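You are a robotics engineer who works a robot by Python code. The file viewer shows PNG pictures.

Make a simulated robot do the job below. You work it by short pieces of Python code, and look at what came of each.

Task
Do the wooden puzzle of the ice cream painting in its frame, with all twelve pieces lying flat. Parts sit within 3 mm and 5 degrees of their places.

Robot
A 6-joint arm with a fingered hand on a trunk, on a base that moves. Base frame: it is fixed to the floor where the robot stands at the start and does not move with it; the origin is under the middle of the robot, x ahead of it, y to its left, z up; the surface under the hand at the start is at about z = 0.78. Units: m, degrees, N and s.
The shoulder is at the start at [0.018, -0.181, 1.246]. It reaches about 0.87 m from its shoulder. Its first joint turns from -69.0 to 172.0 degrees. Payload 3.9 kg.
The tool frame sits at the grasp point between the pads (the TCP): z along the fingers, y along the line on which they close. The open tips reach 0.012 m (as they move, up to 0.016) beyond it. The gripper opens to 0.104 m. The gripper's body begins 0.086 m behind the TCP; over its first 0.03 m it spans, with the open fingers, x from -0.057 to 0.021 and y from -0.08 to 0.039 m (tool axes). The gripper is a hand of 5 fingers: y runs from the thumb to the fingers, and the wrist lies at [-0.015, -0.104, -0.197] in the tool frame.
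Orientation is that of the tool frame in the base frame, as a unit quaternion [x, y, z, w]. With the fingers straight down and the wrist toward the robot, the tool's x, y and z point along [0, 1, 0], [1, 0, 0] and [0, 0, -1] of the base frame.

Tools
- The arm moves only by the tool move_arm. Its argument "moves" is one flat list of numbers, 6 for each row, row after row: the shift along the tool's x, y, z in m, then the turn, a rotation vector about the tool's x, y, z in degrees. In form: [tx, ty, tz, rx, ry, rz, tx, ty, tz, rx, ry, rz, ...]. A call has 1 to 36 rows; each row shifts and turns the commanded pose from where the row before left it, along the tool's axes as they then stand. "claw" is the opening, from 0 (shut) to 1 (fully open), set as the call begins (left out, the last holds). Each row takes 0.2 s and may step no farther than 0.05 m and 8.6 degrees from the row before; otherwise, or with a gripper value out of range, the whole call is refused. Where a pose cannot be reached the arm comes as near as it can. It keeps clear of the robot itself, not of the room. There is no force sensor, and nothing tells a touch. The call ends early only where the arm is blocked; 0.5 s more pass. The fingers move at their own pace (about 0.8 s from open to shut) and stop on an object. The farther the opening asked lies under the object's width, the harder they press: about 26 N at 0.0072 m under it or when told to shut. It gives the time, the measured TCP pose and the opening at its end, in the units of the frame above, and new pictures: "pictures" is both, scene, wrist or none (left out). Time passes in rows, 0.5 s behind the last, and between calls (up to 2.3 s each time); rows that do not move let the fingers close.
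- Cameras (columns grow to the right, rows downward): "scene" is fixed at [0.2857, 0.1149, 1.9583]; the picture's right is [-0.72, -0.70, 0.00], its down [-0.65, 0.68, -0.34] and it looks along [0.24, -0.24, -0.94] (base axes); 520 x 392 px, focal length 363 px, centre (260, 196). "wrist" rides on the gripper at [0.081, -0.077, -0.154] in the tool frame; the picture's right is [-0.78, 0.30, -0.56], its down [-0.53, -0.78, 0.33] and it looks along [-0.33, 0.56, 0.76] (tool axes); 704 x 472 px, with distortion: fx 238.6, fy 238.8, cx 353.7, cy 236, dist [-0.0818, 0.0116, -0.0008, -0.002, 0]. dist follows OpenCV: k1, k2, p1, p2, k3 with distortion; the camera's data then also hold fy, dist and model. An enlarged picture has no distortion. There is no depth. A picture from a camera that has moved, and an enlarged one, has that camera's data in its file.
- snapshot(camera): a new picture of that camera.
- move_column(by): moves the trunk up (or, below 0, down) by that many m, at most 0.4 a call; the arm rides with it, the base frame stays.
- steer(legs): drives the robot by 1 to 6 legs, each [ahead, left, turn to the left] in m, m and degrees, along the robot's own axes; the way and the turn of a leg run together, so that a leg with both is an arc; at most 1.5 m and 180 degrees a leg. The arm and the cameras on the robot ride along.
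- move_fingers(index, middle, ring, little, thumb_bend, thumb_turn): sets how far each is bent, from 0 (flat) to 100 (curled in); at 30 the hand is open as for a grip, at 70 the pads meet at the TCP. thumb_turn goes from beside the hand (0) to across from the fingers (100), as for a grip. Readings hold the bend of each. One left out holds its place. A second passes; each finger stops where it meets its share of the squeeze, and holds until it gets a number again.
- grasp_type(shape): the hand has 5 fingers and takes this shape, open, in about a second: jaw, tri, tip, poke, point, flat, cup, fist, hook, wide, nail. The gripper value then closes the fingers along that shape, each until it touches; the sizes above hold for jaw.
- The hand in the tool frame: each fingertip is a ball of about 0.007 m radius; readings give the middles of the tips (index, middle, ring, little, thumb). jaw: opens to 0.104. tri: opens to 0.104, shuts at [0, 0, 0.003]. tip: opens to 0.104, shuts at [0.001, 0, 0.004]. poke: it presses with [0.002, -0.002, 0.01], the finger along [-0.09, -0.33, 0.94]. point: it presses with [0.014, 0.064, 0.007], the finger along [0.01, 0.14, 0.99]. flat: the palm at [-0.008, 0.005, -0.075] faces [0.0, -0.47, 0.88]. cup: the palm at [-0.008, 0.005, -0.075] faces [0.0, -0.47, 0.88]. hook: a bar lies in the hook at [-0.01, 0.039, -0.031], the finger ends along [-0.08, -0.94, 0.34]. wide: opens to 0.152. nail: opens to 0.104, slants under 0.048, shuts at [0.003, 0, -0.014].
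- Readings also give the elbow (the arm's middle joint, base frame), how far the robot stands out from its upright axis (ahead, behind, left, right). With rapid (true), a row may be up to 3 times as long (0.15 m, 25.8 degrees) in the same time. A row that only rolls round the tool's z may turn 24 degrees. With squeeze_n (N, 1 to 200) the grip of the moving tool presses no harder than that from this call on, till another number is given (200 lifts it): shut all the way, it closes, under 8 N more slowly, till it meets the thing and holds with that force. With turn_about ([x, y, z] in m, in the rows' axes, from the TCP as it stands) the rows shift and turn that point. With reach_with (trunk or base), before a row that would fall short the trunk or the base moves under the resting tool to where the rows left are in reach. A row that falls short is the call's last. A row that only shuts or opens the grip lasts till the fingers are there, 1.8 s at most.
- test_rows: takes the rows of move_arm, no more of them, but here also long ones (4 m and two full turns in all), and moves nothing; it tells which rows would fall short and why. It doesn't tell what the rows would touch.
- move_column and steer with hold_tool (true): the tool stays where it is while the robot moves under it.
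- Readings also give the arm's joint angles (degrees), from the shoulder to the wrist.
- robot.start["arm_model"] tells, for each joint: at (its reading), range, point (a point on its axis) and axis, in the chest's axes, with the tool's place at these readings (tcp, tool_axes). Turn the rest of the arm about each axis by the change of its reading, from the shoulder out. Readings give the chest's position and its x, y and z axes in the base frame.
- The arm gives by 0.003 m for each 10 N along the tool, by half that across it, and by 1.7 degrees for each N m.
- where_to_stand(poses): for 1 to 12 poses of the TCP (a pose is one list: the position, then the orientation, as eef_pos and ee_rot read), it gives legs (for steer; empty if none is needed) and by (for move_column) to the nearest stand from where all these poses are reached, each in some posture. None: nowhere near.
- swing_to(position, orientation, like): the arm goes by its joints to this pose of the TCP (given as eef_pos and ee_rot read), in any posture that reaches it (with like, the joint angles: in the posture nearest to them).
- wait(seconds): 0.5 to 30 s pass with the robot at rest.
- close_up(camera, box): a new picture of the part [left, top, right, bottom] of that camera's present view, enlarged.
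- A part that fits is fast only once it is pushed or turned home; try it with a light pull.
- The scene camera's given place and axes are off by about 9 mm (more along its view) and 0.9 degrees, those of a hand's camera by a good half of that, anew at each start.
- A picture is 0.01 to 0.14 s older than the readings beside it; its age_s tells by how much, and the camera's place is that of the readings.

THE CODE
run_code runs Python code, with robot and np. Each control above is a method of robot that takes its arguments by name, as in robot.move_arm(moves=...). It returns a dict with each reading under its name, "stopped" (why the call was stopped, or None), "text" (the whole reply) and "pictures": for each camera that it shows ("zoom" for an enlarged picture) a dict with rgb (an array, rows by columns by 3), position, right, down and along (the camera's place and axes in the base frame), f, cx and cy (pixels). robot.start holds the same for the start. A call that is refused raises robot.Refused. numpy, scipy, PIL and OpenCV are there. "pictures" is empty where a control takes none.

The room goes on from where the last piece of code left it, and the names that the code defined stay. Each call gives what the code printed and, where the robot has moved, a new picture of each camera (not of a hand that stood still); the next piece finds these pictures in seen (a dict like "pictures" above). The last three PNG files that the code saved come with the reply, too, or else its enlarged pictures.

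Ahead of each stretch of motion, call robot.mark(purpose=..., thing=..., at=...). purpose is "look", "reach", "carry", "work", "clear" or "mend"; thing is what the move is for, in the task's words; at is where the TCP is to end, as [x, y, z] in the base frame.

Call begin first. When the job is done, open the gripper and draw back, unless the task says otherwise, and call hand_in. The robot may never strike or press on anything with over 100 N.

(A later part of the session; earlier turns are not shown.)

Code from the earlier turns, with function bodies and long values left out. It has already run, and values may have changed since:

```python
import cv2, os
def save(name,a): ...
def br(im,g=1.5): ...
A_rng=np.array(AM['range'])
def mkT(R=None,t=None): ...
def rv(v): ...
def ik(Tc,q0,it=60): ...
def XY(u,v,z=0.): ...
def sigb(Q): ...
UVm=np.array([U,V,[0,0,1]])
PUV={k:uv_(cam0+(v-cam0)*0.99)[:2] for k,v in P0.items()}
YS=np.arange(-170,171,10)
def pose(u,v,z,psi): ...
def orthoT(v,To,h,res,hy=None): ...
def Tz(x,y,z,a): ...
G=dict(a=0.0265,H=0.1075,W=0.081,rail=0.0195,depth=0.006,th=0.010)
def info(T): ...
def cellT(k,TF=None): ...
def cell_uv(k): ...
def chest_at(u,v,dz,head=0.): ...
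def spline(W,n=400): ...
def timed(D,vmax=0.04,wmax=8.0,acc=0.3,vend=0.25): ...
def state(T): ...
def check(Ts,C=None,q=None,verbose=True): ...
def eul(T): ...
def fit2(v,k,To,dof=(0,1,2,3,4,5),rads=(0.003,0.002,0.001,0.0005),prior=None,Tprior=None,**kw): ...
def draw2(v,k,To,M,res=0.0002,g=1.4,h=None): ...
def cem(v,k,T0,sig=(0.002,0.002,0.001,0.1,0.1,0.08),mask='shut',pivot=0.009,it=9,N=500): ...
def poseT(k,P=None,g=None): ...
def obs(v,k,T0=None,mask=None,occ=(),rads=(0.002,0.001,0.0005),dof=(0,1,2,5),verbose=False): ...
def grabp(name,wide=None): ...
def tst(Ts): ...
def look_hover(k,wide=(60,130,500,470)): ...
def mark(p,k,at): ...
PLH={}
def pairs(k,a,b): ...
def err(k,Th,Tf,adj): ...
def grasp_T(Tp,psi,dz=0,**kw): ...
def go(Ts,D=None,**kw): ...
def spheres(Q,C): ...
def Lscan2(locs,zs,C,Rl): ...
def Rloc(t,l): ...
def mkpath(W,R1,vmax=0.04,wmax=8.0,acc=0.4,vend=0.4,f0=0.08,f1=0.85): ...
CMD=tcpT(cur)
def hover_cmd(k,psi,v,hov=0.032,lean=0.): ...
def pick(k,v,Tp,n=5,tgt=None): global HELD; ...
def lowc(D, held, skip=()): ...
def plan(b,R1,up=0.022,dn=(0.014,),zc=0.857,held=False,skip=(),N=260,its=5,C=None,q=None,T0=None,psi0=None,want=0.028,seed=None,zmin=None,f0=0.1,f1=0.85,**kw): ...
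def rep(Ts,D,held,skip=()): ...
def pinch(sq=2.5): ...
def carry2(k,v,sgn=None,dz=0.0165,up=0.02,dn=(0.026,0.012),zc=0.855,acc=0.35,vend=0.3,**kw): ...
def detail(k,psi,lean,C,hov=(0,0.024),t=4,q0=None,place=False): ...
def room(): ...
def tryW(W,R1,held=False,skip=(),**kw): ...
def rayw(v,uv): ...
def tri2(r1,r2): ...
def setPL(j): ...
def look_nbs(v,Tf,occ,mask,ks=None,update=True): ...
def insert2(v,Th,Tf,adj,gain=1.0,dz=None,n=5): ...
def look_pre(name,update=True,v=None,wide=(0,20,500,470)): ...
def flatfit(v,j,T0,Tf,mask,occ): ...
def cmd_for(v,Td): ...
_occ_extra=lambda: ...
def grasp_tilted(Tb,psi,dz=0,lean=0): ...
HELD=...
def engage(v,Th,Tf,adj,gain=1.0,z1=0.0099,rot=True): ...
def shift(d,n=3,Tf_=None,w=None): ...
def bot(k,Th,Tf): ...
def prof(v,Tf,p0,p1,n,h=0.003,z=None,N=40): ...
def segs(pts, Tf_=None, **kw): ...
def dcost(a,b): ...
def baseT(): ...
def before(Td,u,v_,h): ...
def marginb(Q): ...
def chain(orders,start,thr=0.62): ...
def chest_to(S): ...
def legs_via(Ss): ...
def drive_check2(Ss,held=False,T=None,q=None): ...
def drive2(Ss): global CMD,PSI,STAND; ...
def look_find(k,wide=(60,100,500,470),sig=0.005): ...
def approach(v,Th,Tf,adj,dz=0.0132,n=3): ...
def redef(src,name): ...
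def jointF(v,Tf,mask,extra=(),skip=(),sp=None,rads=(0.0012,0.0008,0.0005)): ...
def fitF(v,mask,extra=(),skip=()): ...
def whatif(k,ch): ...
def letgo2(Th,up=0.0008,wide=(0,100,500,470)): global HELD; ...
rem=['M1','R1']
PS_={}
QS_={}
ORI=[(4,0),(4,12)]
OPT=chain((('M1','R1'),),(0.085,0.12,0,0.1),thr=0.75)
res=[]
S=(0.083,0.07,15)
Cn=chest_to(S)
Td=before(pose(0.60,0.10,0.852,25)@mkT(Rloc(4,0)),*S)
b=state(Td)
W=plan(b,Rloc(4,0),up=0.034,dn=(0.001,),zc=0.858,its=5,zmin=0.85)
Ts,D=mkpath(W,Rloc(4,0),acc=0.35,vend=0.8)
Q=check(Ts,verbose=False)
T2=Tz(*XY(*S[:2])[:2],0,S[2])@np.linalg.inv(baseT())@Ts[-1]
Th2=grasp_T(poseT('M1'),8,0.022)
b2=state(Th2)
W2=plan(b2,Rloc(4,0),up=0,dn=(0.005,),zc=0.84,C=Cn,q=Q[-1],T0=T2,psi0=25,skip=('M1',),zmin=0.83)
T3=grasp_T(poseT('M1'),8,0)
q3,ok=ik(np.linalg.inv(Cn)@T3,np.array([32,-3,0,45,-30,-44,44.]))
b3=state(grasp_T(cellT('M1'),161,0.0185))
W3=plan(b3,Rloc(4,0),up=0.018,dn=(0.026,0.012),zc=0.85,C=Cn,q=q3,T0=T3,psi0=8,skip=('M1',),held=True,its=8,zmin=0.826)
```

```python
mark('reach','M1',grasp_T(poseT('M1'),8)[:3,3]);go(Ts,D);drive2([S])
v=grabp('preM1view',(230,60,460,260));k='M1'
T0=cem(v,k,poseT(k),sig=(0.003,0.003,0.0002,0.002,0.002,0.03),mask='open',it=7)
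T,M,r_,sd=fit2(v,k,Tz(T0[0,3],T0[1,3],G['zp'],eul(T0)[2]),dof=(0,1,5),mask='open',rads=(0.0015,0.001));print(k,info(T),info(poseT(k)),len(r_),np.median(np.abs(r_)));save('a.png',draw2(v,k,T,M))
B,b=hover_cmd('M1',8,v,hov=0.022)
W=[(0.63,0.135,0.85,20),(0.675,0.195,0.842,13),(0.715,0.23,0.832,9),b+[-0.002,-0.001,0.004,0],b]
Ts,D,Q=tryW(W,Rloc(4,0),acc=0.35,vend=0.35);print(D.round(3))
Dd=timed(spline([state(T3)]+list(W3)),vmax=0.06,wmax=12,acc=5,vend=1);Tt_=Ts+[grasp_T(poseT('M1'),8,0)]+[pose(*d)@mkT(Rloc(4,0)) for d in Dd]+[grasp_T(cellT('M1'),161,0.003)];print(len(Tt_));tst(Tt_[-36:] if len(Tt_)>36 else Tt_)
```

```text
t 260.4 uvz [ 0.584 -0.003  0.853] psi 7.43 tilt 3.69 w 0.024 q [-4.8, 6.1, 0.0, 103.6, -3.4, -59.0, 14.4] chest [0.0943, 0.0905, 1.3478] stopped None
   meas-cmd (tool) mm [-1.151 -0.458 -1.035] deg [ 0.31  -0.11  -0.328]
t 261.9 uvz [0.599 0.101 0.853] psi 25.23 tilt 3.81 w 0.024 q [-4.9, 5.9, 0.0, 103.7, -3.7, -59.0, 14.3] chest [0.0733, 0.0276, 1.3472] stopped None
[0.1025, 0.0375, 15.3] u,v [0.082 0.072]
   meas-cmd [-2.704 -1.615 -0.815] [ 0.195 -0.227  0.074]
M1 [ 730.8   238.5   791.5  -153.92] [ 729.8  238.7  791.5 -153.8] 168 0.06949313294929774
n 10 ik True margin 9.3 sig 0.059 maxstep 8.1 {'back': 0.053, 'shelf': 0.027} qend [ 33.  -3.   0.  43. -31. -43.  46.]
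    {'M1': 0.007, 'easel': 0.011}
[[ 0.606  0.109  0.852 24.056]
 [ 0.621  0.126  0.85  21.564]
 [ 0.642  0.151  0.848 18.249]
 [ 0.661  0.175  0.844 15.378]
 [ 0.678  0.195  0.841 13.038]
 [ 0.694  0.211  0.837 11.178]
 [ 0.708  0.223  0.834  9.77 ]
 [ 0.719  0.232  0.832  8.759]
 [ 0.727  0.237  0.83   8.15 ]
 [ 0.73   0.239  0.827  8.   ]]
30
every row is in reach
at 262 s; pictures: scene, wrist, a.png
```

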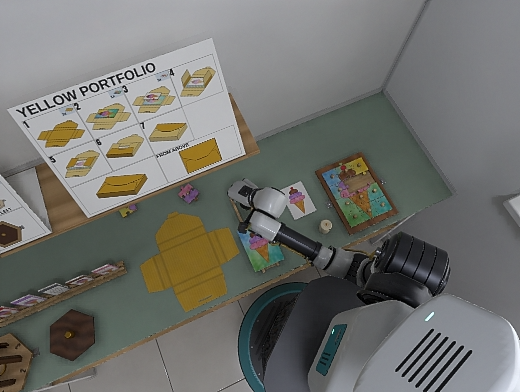

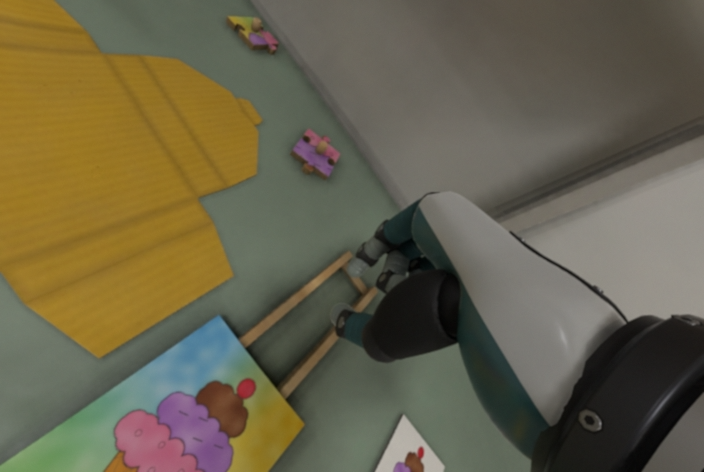

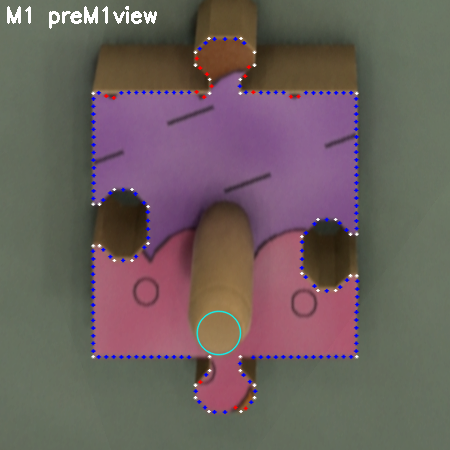

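```python
go(Ts,D);v,Tp,M=look_hover('M1')
if len(M['m'])>90 and np.linalg.norm(Tp[:3,3]-poseT('M1')[:3,3])<0.004:
    v,Th,M=pick('M1',v,Tp,n=4);save('a.png',draw2(v,'M1',Th,M,0.00013));save('b.png',br(v['tiles'][0]['rgb'],1.4))
```

```text
t 264.7 uvz [0.731 0.238 0.827] psi 7.99 tilt 3.82 w 0.0237 q [32.6, -3.1, 0.0, 44.6, -30.9, -44.0, 45.1] chest [0.0769, 0.0262, 1.3473] stopped None
   meas-cmd (tool) mm [-1.529  0.205  0.207] deg [0.187 0.189 0.009]
piece [ 731.    238.9   791.2  -153.83] map [ 729.8  238.7  791.5 -153.8] 125 0.021 in tool [ 0.935 -3.321 34.323]
t 265.9 uvz [0.731 0.24  0.803] psi 8.09 tilt 4.08 w 0.0237 q [34.0, -2.9, 0.0, 37.2, -34.9, -38.9, 50.2] chest [0.077, 0.0262, 1.3473] stopped None
   meas-cmd (tool) mm [0.044 0.832 2.268] deg [ 0.169  0.05  -0.088]
at: knob in tool [ 0.512 -0.705  4.078] [np.int64(104), np.int64(104)] 0.034
t 267.3 uvz [0.731 0.24  0.803] psi 8.09 tilt 4.08 w 0.0093 q [34.0, -2.9, 0.0, 37.2, -34.9, -38.9, 50.2] chest [0.077, 0.0262, 1.3473] stopped None
[66.0, 95.0, 97.0, 98.0, 66.0, 100.0] [  0.5  11.2   4.1   0.  -12.9   3.8]
held [ 729.4   238.8   792.   -154.02] tilt [-0.076  0.199] 111 0.029 sd [0.077 0.124 0.214 0.134 0.2   0.099] 
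 slip [ 0.19  -0.388  0.304] [-0.097  0.232 -0.037] in tool [ 0.827 -1.679 13.227] axis [-0.2    4.007]
at 267 s; pictures: scene, wrist, a.png, b.png
```

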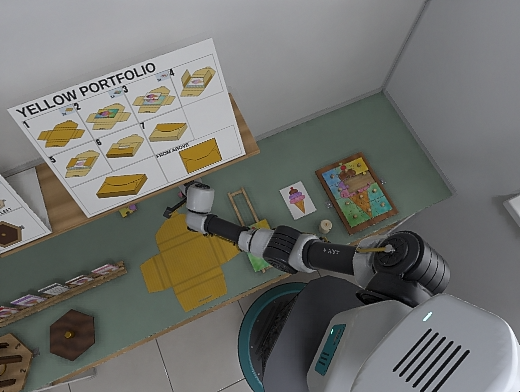

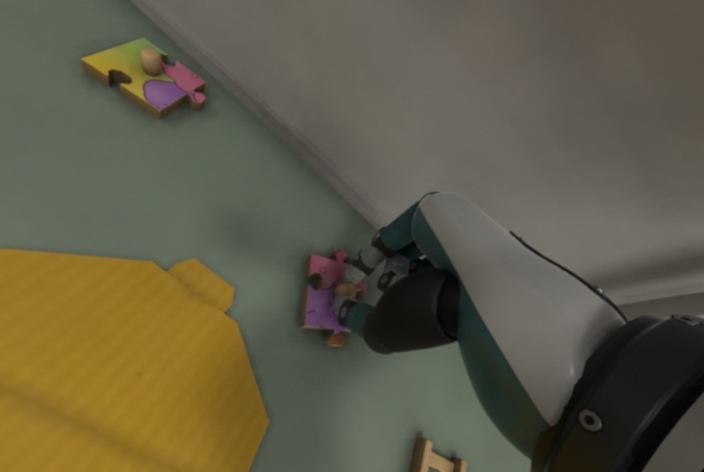

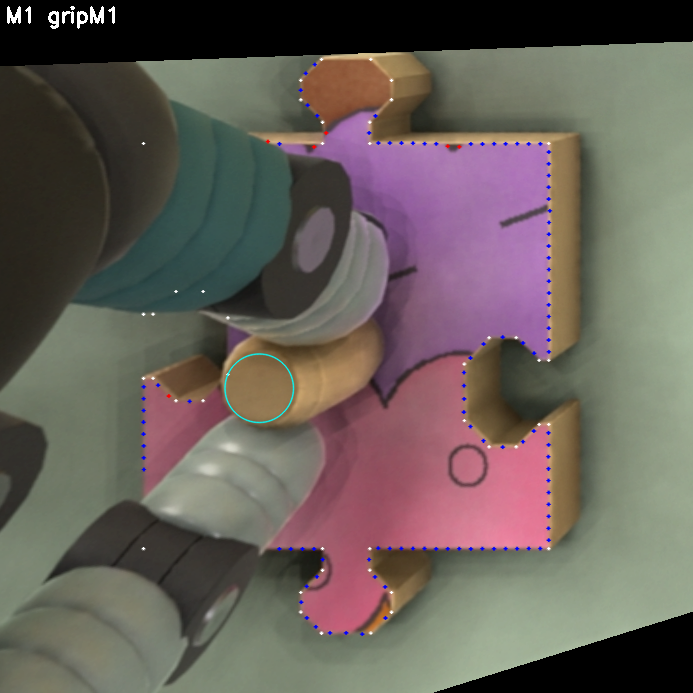

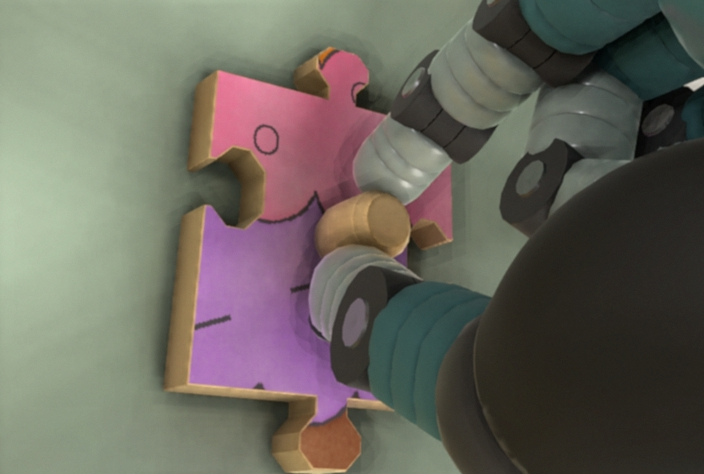

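```python
vR=grabp('R1fromM1',(60,0,300,160));T,M_=obs(vR,'R1',poseT('R1'),verbose=True,rads=(0.003,0.002,0.001,0.0005));print(info(poseT('R1')))
save('a.png',br(robot.close_up(camera='wrist',box=[60,0,300,160])['pictures']['zoom']['rgb'],1.6))
seed=[[0.597-0.687,0.219-0.132,0.862,0.22],[0.607-0.62,-0.014+0.026,0.856,0.44],[0.582-0.554,-0.214+0.185,0.868,0.93]]
Ts,D,B=carry2('M1',v,sgn=1,up=0.018,zc=0.855,zmin=0.826,dz=0.0185,dn=(0.028,0.013),its=8,seed=seed);print(D[:4].round(3),D[-5:].round(3));tst(Ts)
Q=check(Ts,verbose=False);print(sigb(Q).round(3));print(Q[::3].round(0))
```

```text
R1fromM1 R1 [ 774.9   450.7   792.   -170.14] 151 0.022
[ 774.8   450.4   791.5  -170.11]
plan cost 3.35 margin 15.0 clear 0.028 sig 0.042 low 0.015 len 26.0
n 31 ik True margin 15.0 sig 0.042 maxstep 12.1 {'back': 0.053, 'shelf': 0.028, 'brk': 0.029, 'table': 0.048} qend [ -15.   59.    0.   69.   88. -100. -148.]
{'TL': 0.016, 'TM': 0.008, 'L1': 0.003, 'L2': 0.018, 'M2': 0.007, 'easel': 0.014, 'frame': 0.004}
[[  0.729   0.24    0.817   8.492]
 [  0.7     0.236   0.836  19.829]
 [  0.664   0.23    0.846  33.828]
 [  0.63    0.217   0.854  47.826]
 [  0.6     0.19    0.859  61.344]
 [  0.582   0.138   0.859  72.794]
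 [  0.573   0.08    0.857  83.415]
 [  0.566   0.026   0.857  94.984]
 [  0.559  -0.024   0.858 107.262]
 [  0.551  -0.072   0.86  119.777]
 [  0.543  -0.12    0.862 132.287]
 [  0.533  -0.17    0.863 144.426]
 [  0.524  -0.218   0.861 153.863]
 [  0.516  -0.261   0.856 159.105]
 [  0.511  -0.288   0.841 160.874]
 [  0.51   -0.289   0.826 160.973]]
[[ 0.729  0.24   0.817  8.492]
 [ 0.717  0.238  0.828 13.   ]
 [ 0.7    0.236  0.836 19.829]
 [ 0.682  0.234  0.841 26.82 ]] [[  0.516  -0.261   0.856 159.105]
 [  0.513  -0.278   0.851 160.254]
 [  0.511  -0.288   0.841 160.874]
 [  0.51   -0.289   0.831 160.971]
 [  0.51   -0.289   0.826 160.973]]
every row is in reach
[0.05  0.056 0.066 0.074 0.081 0.087 0.092 0.095 0.096 0.095 0.092 0.088 0.085 0.082 0.079 0.078 0.074 0.068 0.064 0.06  0.057 0.055 0.052 0.05  0.048 0.046 0.044 0.043 0.042 0.042 0.043 0.043]
[[  34.   -3.    0.   37.  -35.  -39.   50.]
 [  24.   -3.    0.   61.  -19.  -47.   25.]
 [  15.   -1.    0.   82.    2.  -56.   -5.]
 [   7.    6.    0.   97.   23.  -66.  -26.]
 [  -2.   23.    0.  104.   49.  -67.  -39.]
 [  -8.   42.    0.  102.   75.  -66.  -58.]
 [ -11.   53.    0.   95.   93.  -73.  -82.]
 [ -12.   58.    0.   89.   99.  -85. -104.]
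 [ -15.   62.    0.   83.   99.  -94. -124.]
 [ -19.   65.    0.   78.   97.  -97. -140.]
 [ -16.   60.    0.   70.   90.  -99. -147.]]
at 267 s; pictures: scene, wrist, a.png
```

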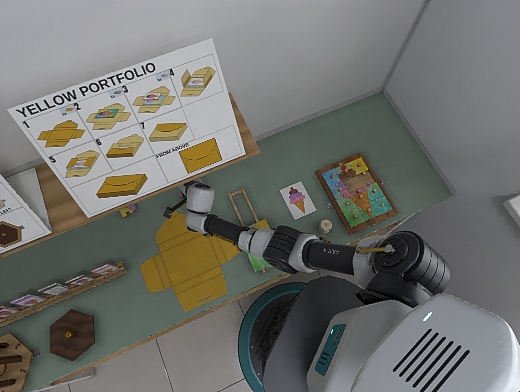

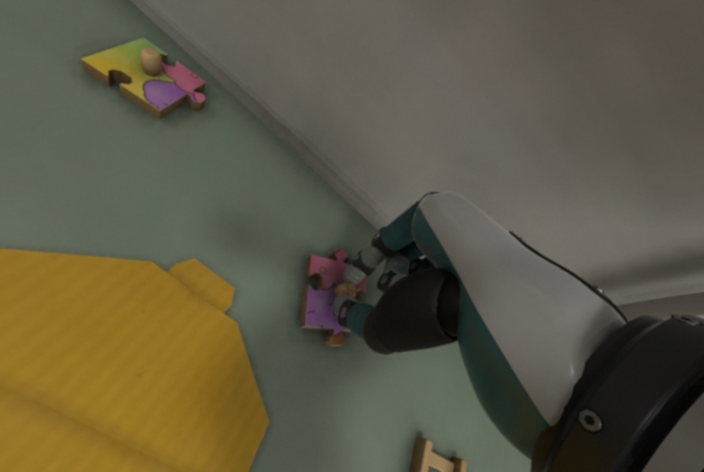

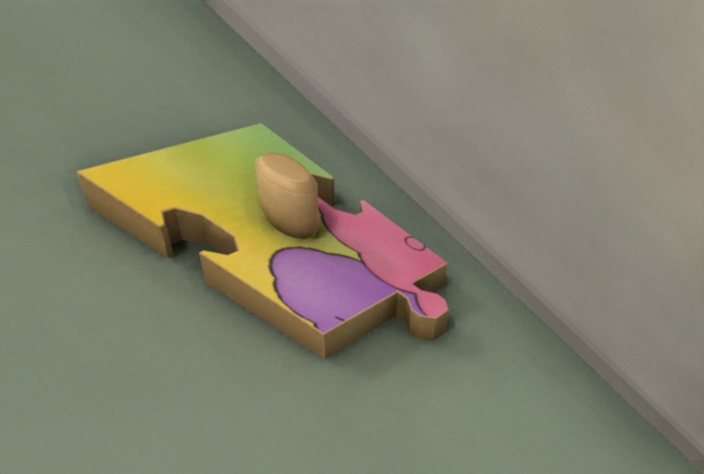

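```python
mark('carry','M1',B[:3,3]-[0,0,0.0152]);go(Ts,D)
WIDE=(60,100,560,470);v,Th,Tf,adj=look_pre('preM1',wide=WIDE);print(err('M1',Th,Tf,adj));bot('M1',Th,Tf)
```

```text
t 274.0 uvz [ 0.509 -0.291  0.825] psi 160.72 tilt 4.46 w 0.0103 q [-15.8, 59.7, 0.0, 70.0, 89.9, -99.2, -147.1] chest [0.0755, 0.0238, 1.3473] stopped None
   meas-cmd (tool) mm [2.041 0.998 1.4  ] deg [-0.413 -0.354  0.26 ]
held [ 509.7  -290.9   812.7    -3.01] tilt [-0.182  0.232] 115 0.032 sd [0.069 0.111 0.196 0.131 0.195 0.095] 
 slip [ 0.139 -0.392 -0.243] [-0.548 -0.219 -1.742] in tool [ 1.157 -1.949 13.45 ] axis [-0.664  4.37 ]
   F scores [21753, 10799, 10590, 8960] joint res {'TR': 0.05, 'L2': 0.02, 'R2': 0.02, 'BL': 0.03, 'TM': 0.07, 'M2': 0.07, 'BM': 0.05, 'BR': 0.03, 'TL': 0.01} frame [ 483.8  -291.6   795.     -1.06] [0.021 0.171] 236 0.027 sd [0.021 0.019 0.021]
PIECE in cell: mm [-1.023  1.182 17.763] deg [-0.197  0.061 -1.945]
   TR* [-0.14 -0.34  0.02] 154 0.061;   L2* [-0.13  0.18  0.15] 49 0.029;   R2* [0.43 0.26 0.17] 165 0.017;   BL [0.19 0.05 0.02] 113 0.03;   TM* [ 0.26 -0.45 -0.46] 163 0.063;   M2* [ 0.41 -0.01  0.15] 106 0.082;   BM [ 0.32  0.02 -0.82] 162 0.061;   BR [-0.8   0.24 -0.3 ] 155 0.025;   TL* [ 0.62 -0.63  0.7 ] 105 0.014;
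aim [ 0.162 -0.273 -0.022] gaps there {'F': 43.9, 'TM': 0.97, 'L1': 0.71, 'M2': 0.71} now {'F': 45.01, 'TM': -0.01, 'L1': -0.65, 'M2': -1.45}
(array([-1.191,  1.436, -1.924]), array([-0.197,  0.061]), np.float64(17.76257655730584))
>> bottom [-1.03  1.15  8.96] eul [-0.2   0.06 -1.95] tool [-0.81  1.83 27.55]
at 274 s; pictures: scene, wrist, a.png
```

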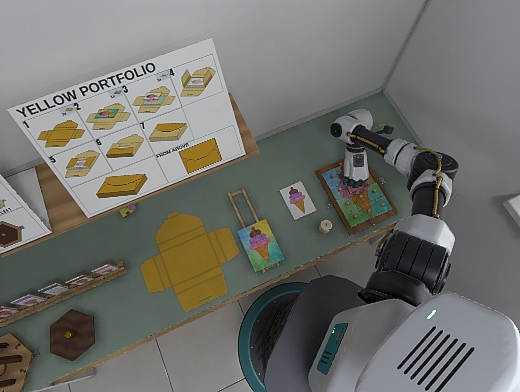

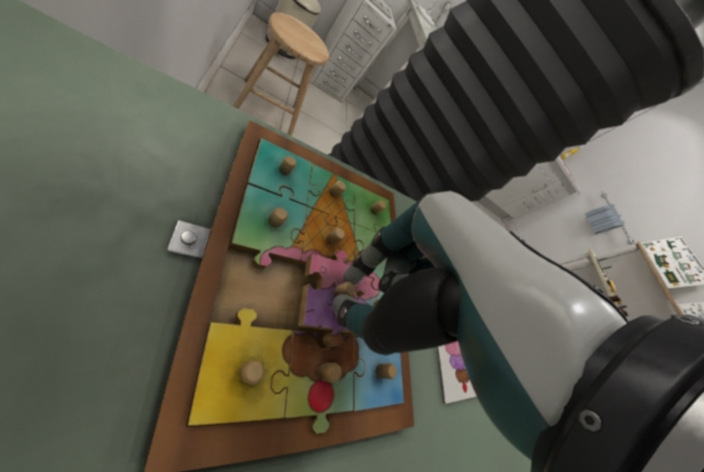

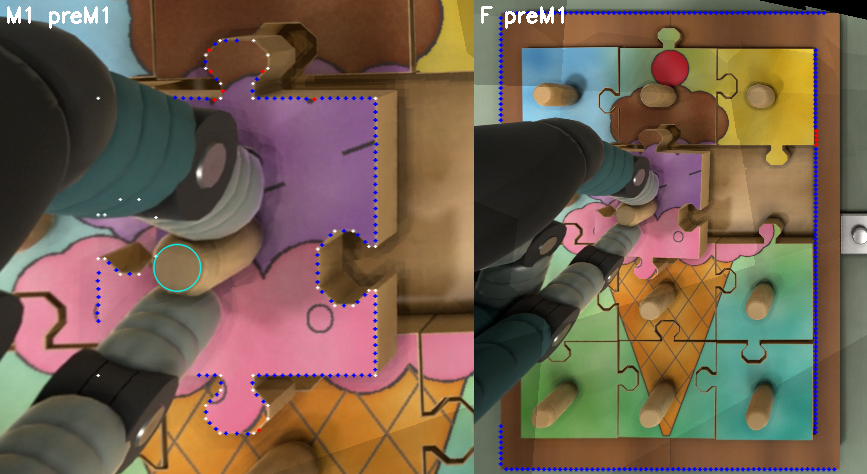

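```python
approach(v,Th,Tf,adj,dz=0.0138,n=4);v,Th,Tf,adj=look_pre('pre2M1',wide=WIDE);print(err('M1',Th,Tf,adj));bot('M1',Th,Tf)
```

```text
t 275.8 uvz [ 0.513 -0.293  0.821] psi 162.61 tilt 4.20 w 0.0103 q [-14.3, 58.3, 0.0, 68.9, 87.0, -100.4, -149.1] chest [0.0755, 0.0237, 1.3473] stopped None
   meas-cmd (tool) mm [ 1.931 -1.647  0.763] deg [-0.141 -0.238  0.298]
held [ 513.   -291.7   808.4    -1.13] tilt [-0.198 -0.108] 114 0.028 sd [0.073 0.115 0.211 0.153 0.208 0.1  ] 
 slip [-0.022  0.032 -0.093] [-0.02   0.086  0.007] in tool [ 1.134 -1.926 13.545] axis [-0.707  4.293]
   F scores [20498, 17219, 11553, 10068, 9431] joint res {'TR': 0.05, 'L2': 0.03, 'R2': 0.03, 'BL': 0.03, 'TM': 0.05, 'M2': 0.06, 'BM': 0.06, 'BR': 0.03, 'TL': 0.01} frame [ 485.   -291.    794.8    -1.04] [-0.05   0.044] 237 0.025 sd [0.02  0.019 0.021]
PIECE in cell: mm [ 1.148 -0.172 13.603] deg [-0.148 -0.152 -0.091]
   TR* [-0.13 -0.34  0.01] 154 0.055;   R2* [0.43 0.26 0.2 ] 165 0.018;   BL [ 0.21  0.04 -0.  ] 100 0.025;   TM* [ 0.28 -0.47 -0.42] 139 0.05;   M2* [0.44 0.   0.13] 99 0.075;   BM [ 0.33  0.02 -0.82] 162 0.062;   BR [-0.8   0.24 -0.3 ] 155 0.025;   TL* [ 0.62 -0.64  0.7 ] 102 0.013;
aim [ 0.152 -0.279 -0.028] gaps there {'F': 43.91, 'TM': 1.0, 'L1': 0.72, 'M2': 0.72} now {'F': 42.89, 'TM': 0.01, 'L1': -0.3, 'M2': 0.43}
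(array([ 1.011,  0.093, -0.064]), array([-0.148, -0.152]), np.float64(13.602944109087357))
>> bottom [ 1.17 -0.19  4.8 ] eul [-0.15 -0.15 -0.09] tool [ 1.31  0.44 23.48]
at 276 s; pictures: scene, wrist, a.png
```

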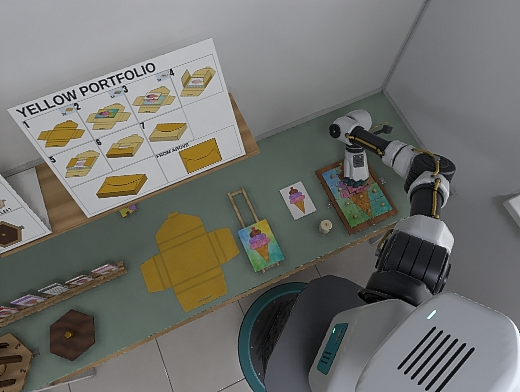

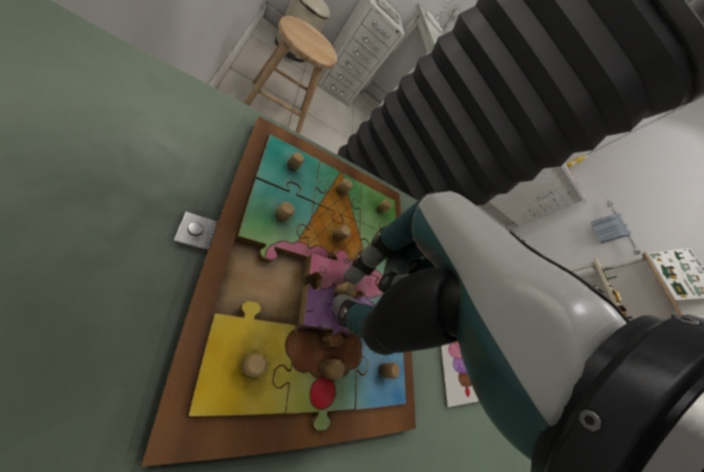

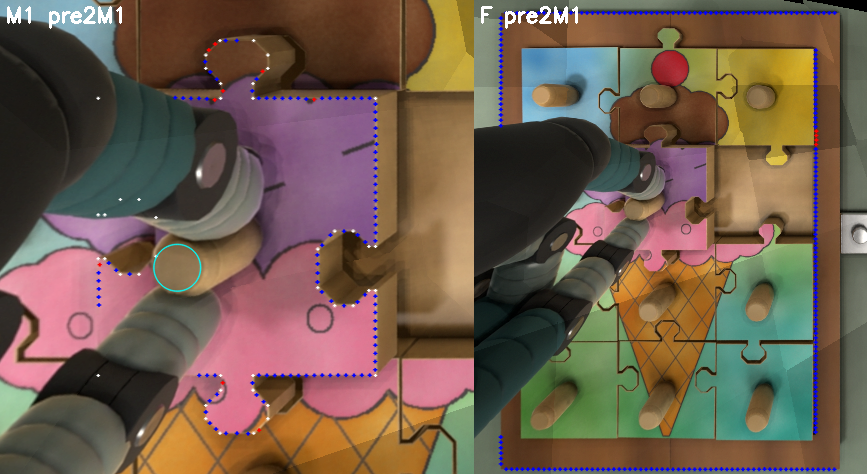

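```python
mark('work','M1',CMD[:3,3]-[0,0,0.010])
def engage(v,Th,Tf,adj,gain=1.0,z1=0.0099,rot=True):
    k=HELD['k'];e,tl,z=err(k,Th,Tf,adj);R=cellT(k,Tf)[:3,:3];d=-R@np.array([e[0],e[1],0])/1000*gain;dz=z1-z/1000;dy=-e[2] if rot and abs(e[2])>0.35 else 0;Ts=[]
    free=max(0.0003,z/1000-0.0126)
    for f,h in ((0.85,-free*0.5),(1,-free),(1,(dz-free)/2),(1,dz)):
        T=CMD.copy();T[:3,3]+=d*f+[0,0,h];T[:3,:3]=rv([0,0,np.radians(dy*min(1,f*1.25))])@T[:3,:3];Ts.append(T)
    return go(Ts)
engage(v,Th,Tf,adj,gain=0.95,z1=0.0103);v,Th,Tf,adj=look_pre('engM1',wide=WIDE);print(err('M1',Th,Tf,adj));bot('M1',Th,Tf)
```

```text
t 276.9 uvz [ 0.511 -0.293  0.82 ] psi 162.61 tilt 4.20 w 0.0103 q [-14.0, 57.9, 0.0, 68.3, 86.5, -100.4, -149.5] chest [0.0756, 0.0238, 1.3473] stopped None
   meas-cmd (tool) mm [ 2.176 -0.964 -1.398] deg [-0.141 -0.238  0.298]
held [ 511.4 -293.8  805.7   -1.3] tilt [ 0.149 -0.05 ] 115 0.026 sd [0.071 0.111 0.203 0.152 0.2   0.097] 
 slip [0.019 0.018 0.079] [ 0.292 -0.061 -0.149] in tool [ 1.111 -1.933 13.466] axis [-0.409  4.271]
   F scores [10073, 7820, 5648, 4365] joint res {'TR': 0.06, 'L2': 0.04, 'R2': 0.03, 'BL': 0.02, 'TM': 0.04, 'M2': 0.08, 'BM': 0.06, 'BR': 0.03, 'TL': 0.01} frame [ 484.1  -292.4   794.5    -1.09] [0.016 0.154] 236 0.025 sd [0.02  0.019 0.02 ]
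PIECE in cell: mm [ 0.393 -0.936 11.228] deg [ 0.134 -0.205 -0.204]
   TR* [-0.13 -0.34  0.02] 154 0.055;   R2* [0.43 0.25 0.21] 165 0.021;   BL [ 0.21  0.04 -0.02] 97 0.021;   TM* [ 0.28 -0.47 -0.41] 163 0.046;   M2* [ 0.43 -0.01  0.1 ] 93 0.094;   BM [ 0.33  0.02 -0.82] 161 0.065;   BR [-0.81  0.24 -0.3 ] 155 0.027;   TL* [ 0.62 -0.64  0.69] 101 0.014;
aim [ 0.143 -0.288 -0.032] gaps there {'F': 43.92, 'TM': 0.98, 'L1': 0.73, 'M2': 0.73} now {'F': 43.64, 'TM': 0.35, 'L1': 0.28, 'M2': 0.23}
(array([ 0.269, -0.636, -0.171]), array([ 0.134, -0.205]), np.float64(11.227921530408857))
>> bottom [ 0.42 -0.92  2.43] eul [ 0.13 -0.2  -0.2 ] tool [ 0.54 -0.34 21.03]
at 277 s; pictures: scene, wrist, a.png
```

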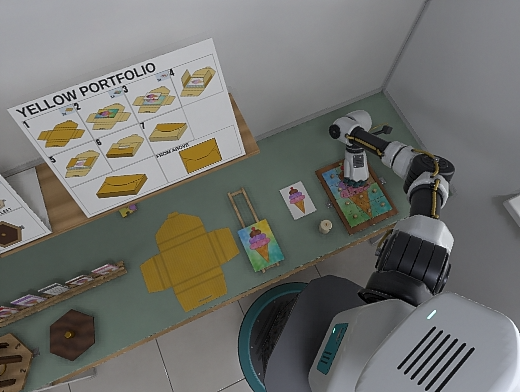

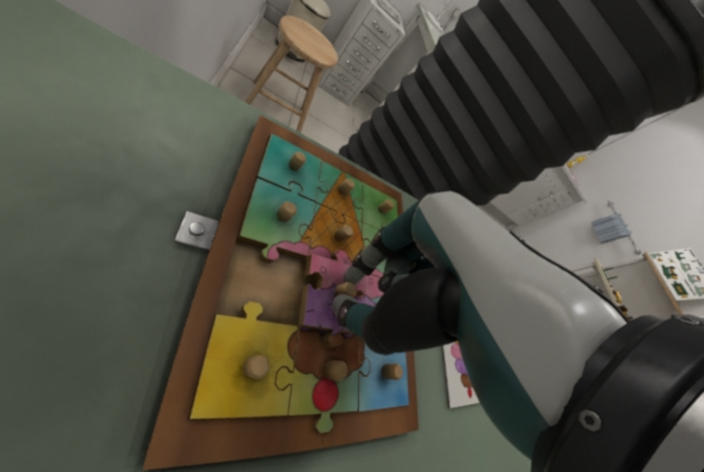

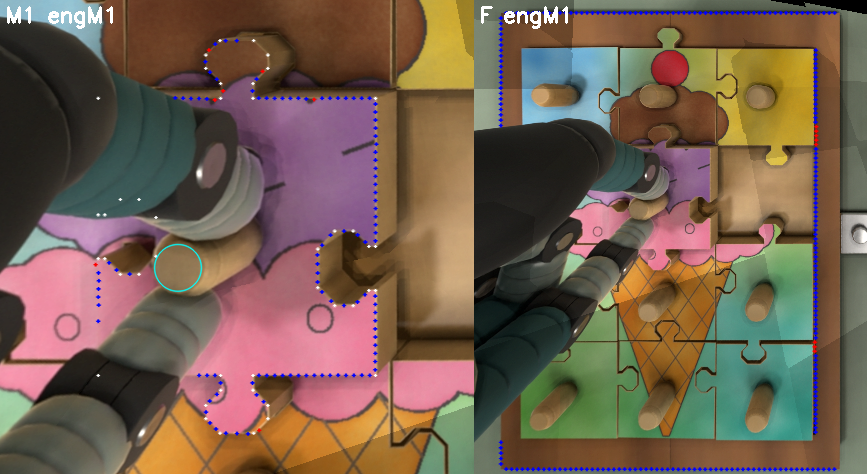

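```python
segs([(-0.15,0.75,-8.0,0,5)]);v,Th,Tf,adj=look_pre('inM1',wide=WIDE);bot('M1',Th,Tf);e,tl,z=err('M1',Th,Tf,(0.0002,0,0));print(e,tl,z)
whatif('R1',{'M1':(e[0]+0.2,e[1],e[2])});whatif('R1',{'M1':(0.2,0,0)})
```

```text
t 278.1 uvz [ 0.511 -0.291  0.811] psi 162.51 tilt 4.21 w 0.008 q [-12.1, 56.1, 0.0, 66.4, 84.0, -101.1, -150.5] chest [0.0755, 0.0239, 1.3473] stopped None
   meas-cmd (tool) mm [ 0.111 -1.07   0.213] deg [-0.142 -0.242  0.401]
held [ 511.7 -291.7  798.4   -0.3] tilt [-0.024  0.002] 117 0.029 sd [0.067 0.114 0.198 0.119 0.201 0.094] 
 slip [-0.123  0.218  0.043] [-0.255  0.081  1.003] in tool [ 0.936 -1.752 13.438] axis [-0.677  4.269]
   F scores [19520, 11517, 9011] joint res {'TR': 0.06, 'L2': 0.02, 'R2': 0.03, 'BL': 0.02, 'TM': 0.05, 'M2': 0.06, 'BM': 0.06, 'BR': 0.03, 'TL': 0.02} frame [ 484.7  -291.6   795.1    -1.06] [0.078 0.1  ] 232 0.027 sd [0.021 0.019 0.019]
PIECE in cell: mm [0.131 0.336 3.389] deg [-0.103 -0.098  0.753]
   TR* [-0.13 -0.37 -0.01] 155 0.06;   R2* [0.46 0.24 0.22] 165 0.027;   BL [0.22 0.03 0.04] 96 0.018;   TM* [ 0.24 -0.06 -0.63] 160 0.045;   M2* [0.1  0.01 0.03] 122 0.052;   BM [ 0.25 -0.   -0.68] 161 0.063;   BR [-0.79  0.23 -0.29] 155 0.028;   TL* [ 0.5 -0.4  0.2] 98 0.011;
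aim [ 0.082 -0.292 -0.073] gaps there {'F': 43.98, 'TM': 0.82, 'L1': 0.77, 'M2': 0.79} now {'F': 43.9, 'TM': 0.27, 'L1': -0.03, 'M2': 0.64}
>> bottom [ 0.15  0.32 -5.41] eul [-0.1  -0.1   0.75] tool [ 0.4   0.71 13.15]
[-0.06   0.327  0.753] [-0.103 -0.098] 3.3890758151260414
{'M1': (np.float64(0.14000193900754238), np.float64(0.32684382903850445), np.float64(0.7531690240733118))} [ 0.19 -0.   -0.12] {'F': 1.17, 'TR': 0.7, 'M1': 0.8, 'R2': 0.7} 0.9
{'M1': (0.2, 0, 0)} [ 0.18 -0.   -0.1 ] {'F': 1.17, 'TR': 0.71, 'M1': 1.06, 'R2': 0.7} 0.88
at 278 s; pictures: scene, wrist, a.png
```

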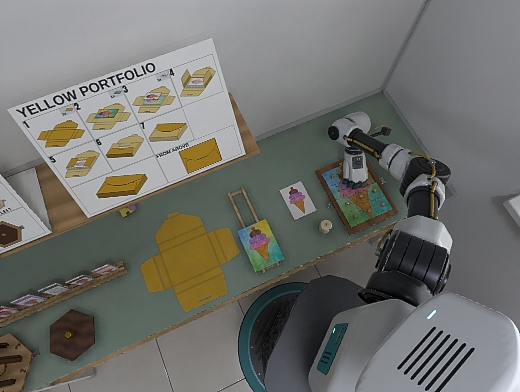

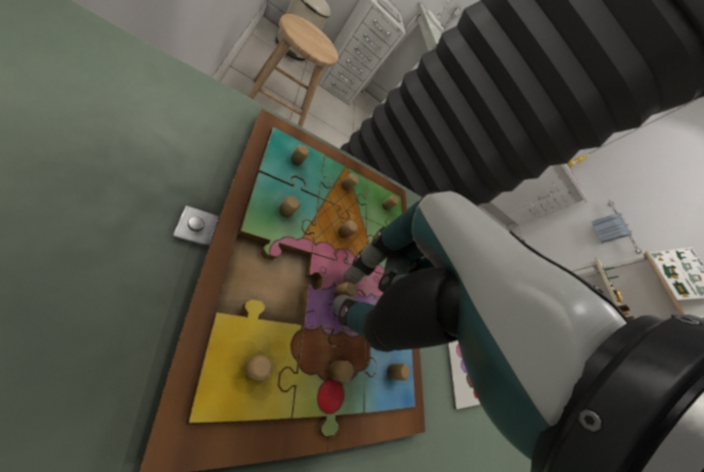

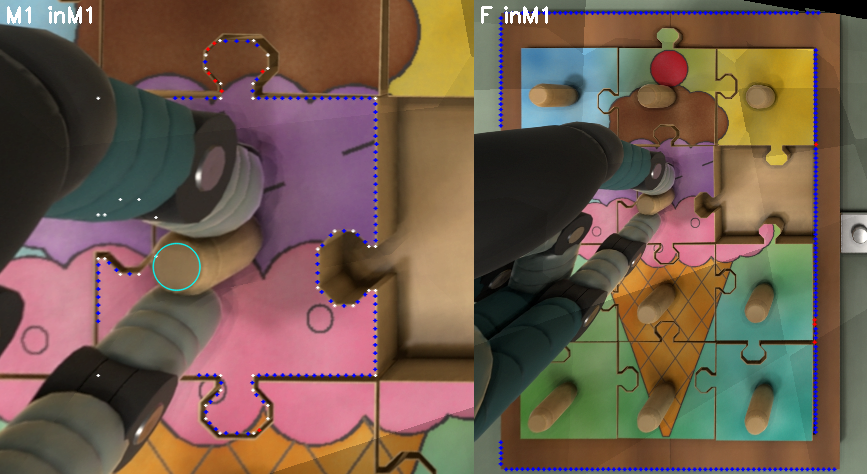

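```python
for j in ('TM','M2','TL'):PLH[j]=PLH[j][-1:];setPL(j)
v,Tf,N=letgo2(Th,up=0.0003,wide=WIDE);room();save('a.png',v['tiles'][0]['rgb'])
for o in ((4,0),(4,12)):
    for psi in (-70,-60,-50,-40):
        i=list(YS).index(psi)
        A=sorted([(round(float(PS_[S][('R1',o)][i]),2),S[1:]) for S in PS_ if ('R1',o) in PS_[S] and S[3]==0.1],reverse=True)
        Bq=sorted([(round(float(np.interp(psi+169,YS,QS_[S][('R1',o)])),2),S[1:]) for S in QS_ if ('R1',o) in QS_[S] and S[3]==0.1],reverse=True)
        print(o,psi,'pick',[x for x in A if x[0]>=A[0][0]-0.02][-6:],'\n      place',Bq[:5])
```

```text
t 279.5 uvz [ 0.511 -0.291  0.81 ] psi 162.61 tilt 4.20 w 0.021 q [-12.1, 56.0, 0.0, 66.4, 84.0, -101.0, -150.6] chest [0.0755, 0.0238, 1.3473] stopped None
   meas-cmd (tool) mm [ 0.115 -1.112  0.812] deg [-0.141 -0.238  0.298]
   F scores [20906, 11542, 9023] joint res {'TR': 0.06, 'L1': 0.06, 'L2': 0.02, 'R2': 0.03, 'BL': 0.02, 'TM': 0.05, 'M2': 0.05, 'BM': 0.05, 'BR': 0.03, 'TL': 0.01} free fit [0.109 0.403 3.249] [-0.061  0.061  0.744] 0.024 | flat fit [0.128 0.363] 0.73 0.035 114
   TR* [-0.14 -0.37 -0.01] 155 0.061;   R2* [0.45 0.24 0.22] 165 0.029;   BL* [0.21 0.03 0.02] 95 0.02;   TM* [ 0.24 -0.06 -0.61] 135 0.045;   M2* [0.08 0.01 0.04] 116 0.048;   BM* [ 0.25  0.   -0.69] 161 0.061;   BR* [-0.8   0.23 -0.29] 155 0.032;   TL* [ 0.49 -0.4   0.23] 82 0.006;   M1* [0.14 0.37 0.74] 114 0.042;
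R1 [ 0.19 -0.   -0.11] {'F': 1.17, 'TR': 0.7, 'M1': 0.79, 'R2': 0.7}
(4, 0) -70 pick [(-0.49, (0.62, 36, 0.1)), (-0.49, (0.62, 24, 0.1)), (-0.49, (0.54, 36, 0.1)), (-0.49, (0.54, 24, 0.1)), (-0.49, (0.46, 36, 0.1))] 
      place [(1.5, (-0.06, -10, 0.1)), (1.22, (-0.06, 0, 0.1)), (1.15, (0.0, -10, 0.1)), (1.1, (0.0, 0, 0.1)), (0.8, (-0.06, -21, 0.1))]
(4, 0) -60 pick [(0.38, (0.62, 12, 0.1)), (0.38, (0.54, 36, 0.1)), (0.38, (0.54, 24, 0.1)), (0.38, (0.46, 36, 0.1)), (0.38, (0.46, 24, 0.1)), (0.38, (0.38, 36, 0.1))] 
      place [(1.32, (-0.06, 0, 0.1)), (1.1, (0.0, 0, 0.1)), (1.06, (-0.06, -10, 0.1)), (0.94, (0.0, -10, 0.1)), (0.71, (0.06, 12, 0.1))]
(4, 0) -50 pick [(0.85, (0.54, 36, 0.1)), (0.85, (0.54, 24, 0.1)), (0.85, (0.54, 12, 0.1)), (0.85, (0.46, 36, 0.1)), (0.85, (0.46, 24, 0.1)), (0.85, (0.38, 36, 0.1))] 
      place [(1.33, (-0.06, 0, 0.1)), (1.04, (0.0, 0, 0.1)), (0.83, (-0.06, 12, 0.1)), (0.77, (0.0, 12, 0.1)), (0.67, (0.06, 12, 0.1))]
(4, 0) -40 pick [(0.7, (0.54, 36, 0.1)), (0.7, (0.54, 24, 0.1)), (0.7, (0.54, 12, 0.1)), (0.7, (0.46, 36, 0.1)), (0.7, (0.46, 24, 0.1)), (0.7, (0.38, 36, 0.1))] 
      place [(0.94, (-0.06, 12, 0.1)), (0.91, (-0.06, 0, 0.1)), (0.84, (0.0, 12, 0.1)), (0.81, (0.0, 0, 0.1)), (0.64, (0.06, 24, 0.1))]
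(4, 12) -70 pick [(0.88, (0.62, 12, 0.1))] 
      place [(1.25, (-0.06, 0, 0.1)), (0.9, (-0.06, 12, 0.1)), (0.89, (0.0, 0, 0.1)), (0.83, (0.0, 12, 0.1)), (0.7, (-0.06, -10, 0.1))]
(4, 12) -60 pick [(0.59, (0.62, 12, 0.1))] 
      place [(1.05, (-0.06, 0, 0.1)), (0.99, (-0.06, 12, 0.1)), (0.88, (0.0, 12, 0.1)), (0.78, (0.0, 0, 0.1)), (0.54, (0.0, 24, 0.1))]
(4, 12) -50 pick [(0.42, (0.62, 0, 0.1)), (0.4, (0.62, 12, 0.1))] 
      place [(1.07, (-0.06, 12, 0.1)), (0.89, (0.0, 12, 0.1)), (0.64, (0.0, 24, 0.1)), (0.53, (-0.06, 24, 0.1)), (0.43, (-0.06, 0, 0.1))]
(4, 12) -40 pick [(0.54, (0.62, 36, 0.1))] 
      place [(1.13, (-0.06, 12, 0.1)), (0.89, (0.0, 12, 0.1)), (0.65, (0.0, 24, 0.1)), (0.61, (-0.06, 24, 0.1)), (0.5, (0.06, 24, 0.1))]
at 280 s; pictures: scene, wrist, a.png
```

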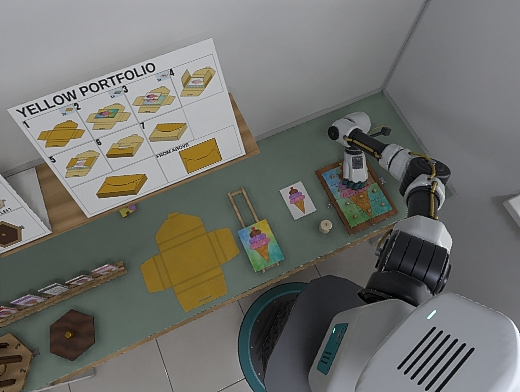

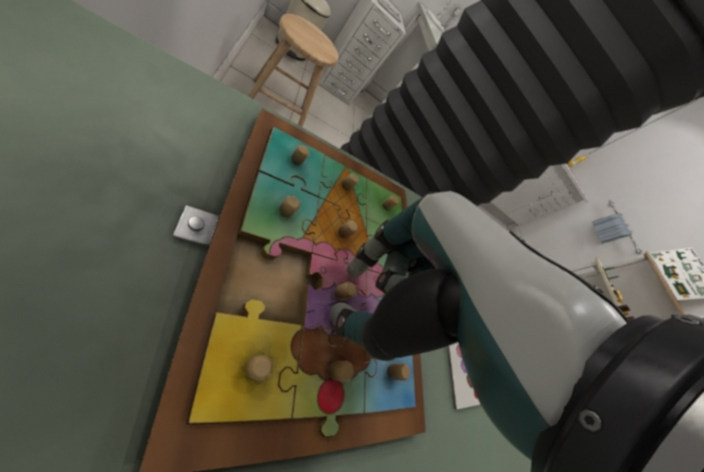

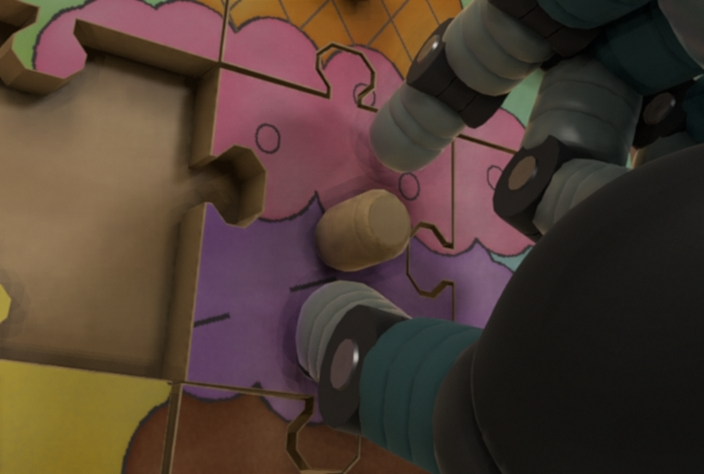

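```python
im=orthoT(vR,mkT(rv([0,0,np.radians(-21)]),XY(0.80,0.42,0.783)),0.07,0.0002);im=np.ascontiguousarray(br(im,1.8))
for u_ in (0.82,0.83,0.84,0.85):
    y=int(350-(u_-0.80)/0.0002);cv2.line(im,(0,y),(60,y),(255,0,0),1);cv2.putText(im,'%.2f'%u_,(62,y+4),0,0.45,(255,0,0))
save('a.png',im)
for S in ((0.083,0.42,24),(0.083,0.46,24),(0.083,0.5,18),(0.083,0.40,32)):
    print(S)
    for psi in (-53,-50,-46):detail('R1',psi,0,chest_to(S),hov=(0,0.022),q0=np.array([25,0,0,60,-45,-70,90.]))
for S in ((0.083,0.02,0),(0.083,-0.03,0),(0.083,-0.02,3)):
    detail('R1',119,0,chest_to(S),hov=(0,0.04),q0=np.array([0,60,0,70,100,-95,-110.]),place=True)
```

```text
(0.083, 0.42, 24)
R1 -53 0 ok m6 s0.007 {'back': 0.022, 'cards': 0.029} | ok m25 s0.037 {'back': 0.022, 'shelf': 0.029} [ 40.  11.   0.  27. -34. -72. 103.]
R1 -50 0 ok m17 s0.024 {'back': 0.021, 'cards': 0.027} | ok m29 s0.044 {'back': 0.021, 'shelf': 0.029} [ 37.  11.   0.  31. -34. -71. 100.]
R1 -46 0 ok m24 s0.036 {'back': 0.02, 'cards': 0.024} | ok m34 s0.052 {'back': 0.02, 'shelf': 0.029} [ 35.  12.   0.  36. -33. -70.  96.]
(0.083, 0.46, 24)
R1 -53 0 ok m27 s0.040 {'back': 0.022, 'cards': 0.031} | ok m37 s0.055 {'back': 0.022, 'shelf': 0.029} [ 33.  15.   0.  39. -30. -74.  99.]
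R1 -50 0 ok m31 s0.047 {'back': 0.021, 'cards': 0.029} | ok m38 s0.060 {'back': 0.021, 'shelf': 0.029} [ 31.  15.   0.  41. -30. -74.  96.]
R1 -46 0 ok m35 s0.054 {'back': 0.02, 'cards': 0.026} | ok m38 s0.066 {'back': 0.02, 'shelf': 0.029} [ 29.  15.   0.  45. -29. -72.  93.]
(0.083, 0.5, 18)
R1 -53 0 ok m24 s0.037 {'back': 0.022, 'cards': 0.032} | ok m34 s0.052 {'back': 0.022, 'shelf': 0.029} [ 35.  12.   0.  36. -33. -71.  96.]
R1 -50 0 ok m28 s0.043 {'back': 0.021, 'cards': 0.03} | ok m36 s0.057 {'back': 0.021, 'shelf': 0.029} [ 33.  13.   0.  39. -32. -70.  93.]
R1 -46 0 ok m33 s0.051 {'back': 0.02, 'cards': 0.027} | ok m36 s0.064 {'back': 0.02, 'shelf': 0.029} [ 30.  13.   0.  43. -31. -69.  89.]
(0.083, 0.4, 32)
R1 -53 0 ok m26 s0.037 {'back': 0.022, 'cards': 0.03} | ok m36 s0.052 {'back': 0.022, 'shelf': 0.029} [ 32.  17.   0.  38. -27. -78. 103.]
R1 -50 0 ok m30 s0.044 {'back': 0.021, 'cards': 0.027} | ok m38 s0.057 {'back': 0.021, 'shelf': 0.029} [ 30.  17.   0.  41. -27. -77. 101.]
R1 -46 0 ok m35 s0.052 {'back': 0.02, 'cards': 0.024} | ok m39 s0.063 {'back': 0.02, 'shelf': 0.029} [ 28.  18.   0.  45. -26. -76.  97.]
R1 119 0 ok m16 s0.040 {} | ok m16 s0.048 {} [   3.   53.    0.   67.   90.  -99. -117.]
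R1 119 0 ok m18 s0.054 {} | ok m19 s0.057 {} [   1.   50.    0.   77.   90.  -96. -109.]
R1 119 0 ok m22 s0.052 {} | ok m24 s0.053 {} [  -6.   56.    0.   76.   97.  -91. -111.]
at 280 s; pictures: a.png
```

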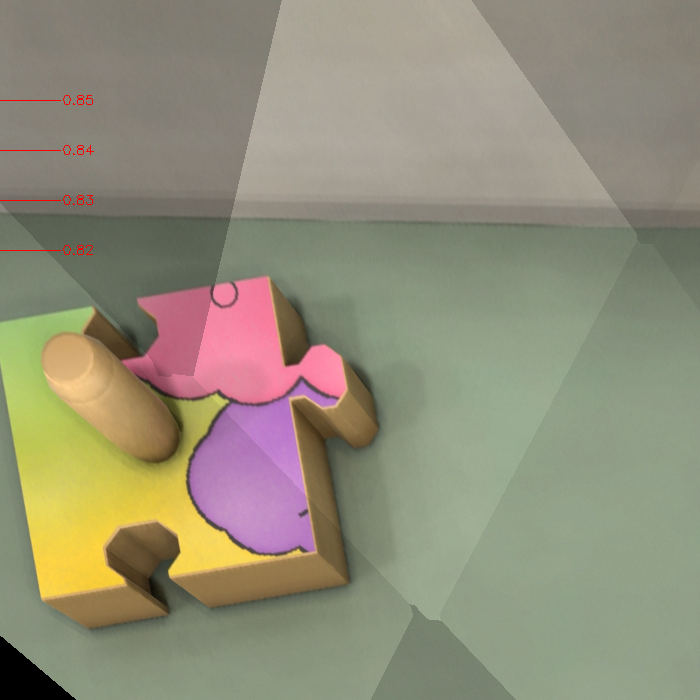

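```python
S=(0.08,0.47,24);Cn=chest_to(S);PSR=-48
Td=before(pose(0.60,0.36,0.854,-25)@mkT(Rloc(4,0)),*S);b=state(Td);print(b)
W=plan(b,Rloc(4,0),up=0.034,dn=(0.001,),zc=0.86,its=8,zmin=0.85)
Ts,D=mkpath(W,Rloc(4,0),acc=0.35,vend=0.8);rep(Ts,D,False);Q=check(Ts,verbose=False);o=drive_check2([S],T=Ts[-1],q=Q[-1]);tst(Ts)
T2=Tz(*XY(*S[:2])[:2],0,S[2])@np.linalg.inv(baseT())@Ts[-1];Th2=grasp_T(poseT('R1'),PSR,0.022);b2=state(Th2)
W2=plan(b2,Rloc(4,0),up=0,dn=(0.005,),zc=0.84,C=Cn,q=Q[-1],T0=T2,psi0=-25,skip=('R1',),zmin=0.83,want=0.02);print(np.round(W2,3))
q3,ok=ik(np.linalg.inv(Cn)@grasp_T(poseT('R1'),PSR,0),np.array([31,15,0,41,-30,-74,96.]));Sp,rr=spheres(q3[None],Cn);Su=Sp[0]@UVm.T
print('to wall at table edge',np.round(0.8183+0.018*Su[:,1]-Su[:,0]-rr,3)[-17:])
```

```text
[  0.579  -0.116   0.854 -33.8  ]
plan cost 3.46 margin 13.8 clear 0.058 sig 0.042 low 0.025 len 27.3
n 30 ik True margin 14.0 sig 0.042 maxstep 15.1 {'table': 0.054} qend [-21.  24.   0. 108. -18. -78.  84.]
{'TM': 0.014, 'L1': 0.01, 'M1': -0.014, 'M2': 0.014, 'frame': 0.001}
[[  0.511  -0.29    0.824 162.877]
 [  0.523  -0.258   0.853 155.265]
 [  0.543  -0.213   0.854 142.902]
 [  0.564  -0.175   0.852 129.631]
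 [  0.584  -0.143   0.851 115.692]
 [  0.604  -0.116   0.851 101.298]
 [  0.62   -0.093   0.85   86.514]
 [  0.631  -0.073   0.85   71.337]
 [  0.634  -0.059   0.85   55.788]
 [  0.63   -0.053   0.85   40.036]
 [  0.621  -0.055   0.851  24.321]
 [  0.61   -0.066   0.852   8.778]
 [  0.599  -0.081   0.853  -6.591]
 [  0.588  -0.1     0.854 -21.812]
 [  0.581  -0.114   0.854 -32.085]]
drive [[0.2577, 0.3041, 8.8]] {'shelf': 0.084, 'brk': 0.087, 'table': 0.094, 'cards': 0.108, 'base_u': 0.089} low {'easel': 0.024} tool u range 0.579 0.602 ends [  0.6     0.36    0.854 -25.   ]
every row is in reach
plan cost 0.74 margin 35.6 clear 0.020 sig 0.064 low 0.103 len 5.8
[[  0.629   0.374   0.845 -29.113]
 [  0.686   0.4     0.834 -36.086]
 [  0.718   0.419   0.832 -40.485]
 [  0.775   0.449   0.832 -48.   ]
 [  0.775   0.449   0.827 -48.   ]]
to wall at table edge [0.02  0.012 0.012 0.012 0.032 0.054 0.04  0.054 0.069 0.062 0.061 0.053 0.04  0.057 0.081 0.028 0.06 ]
at 280 s; pictures: scene, wrist
```

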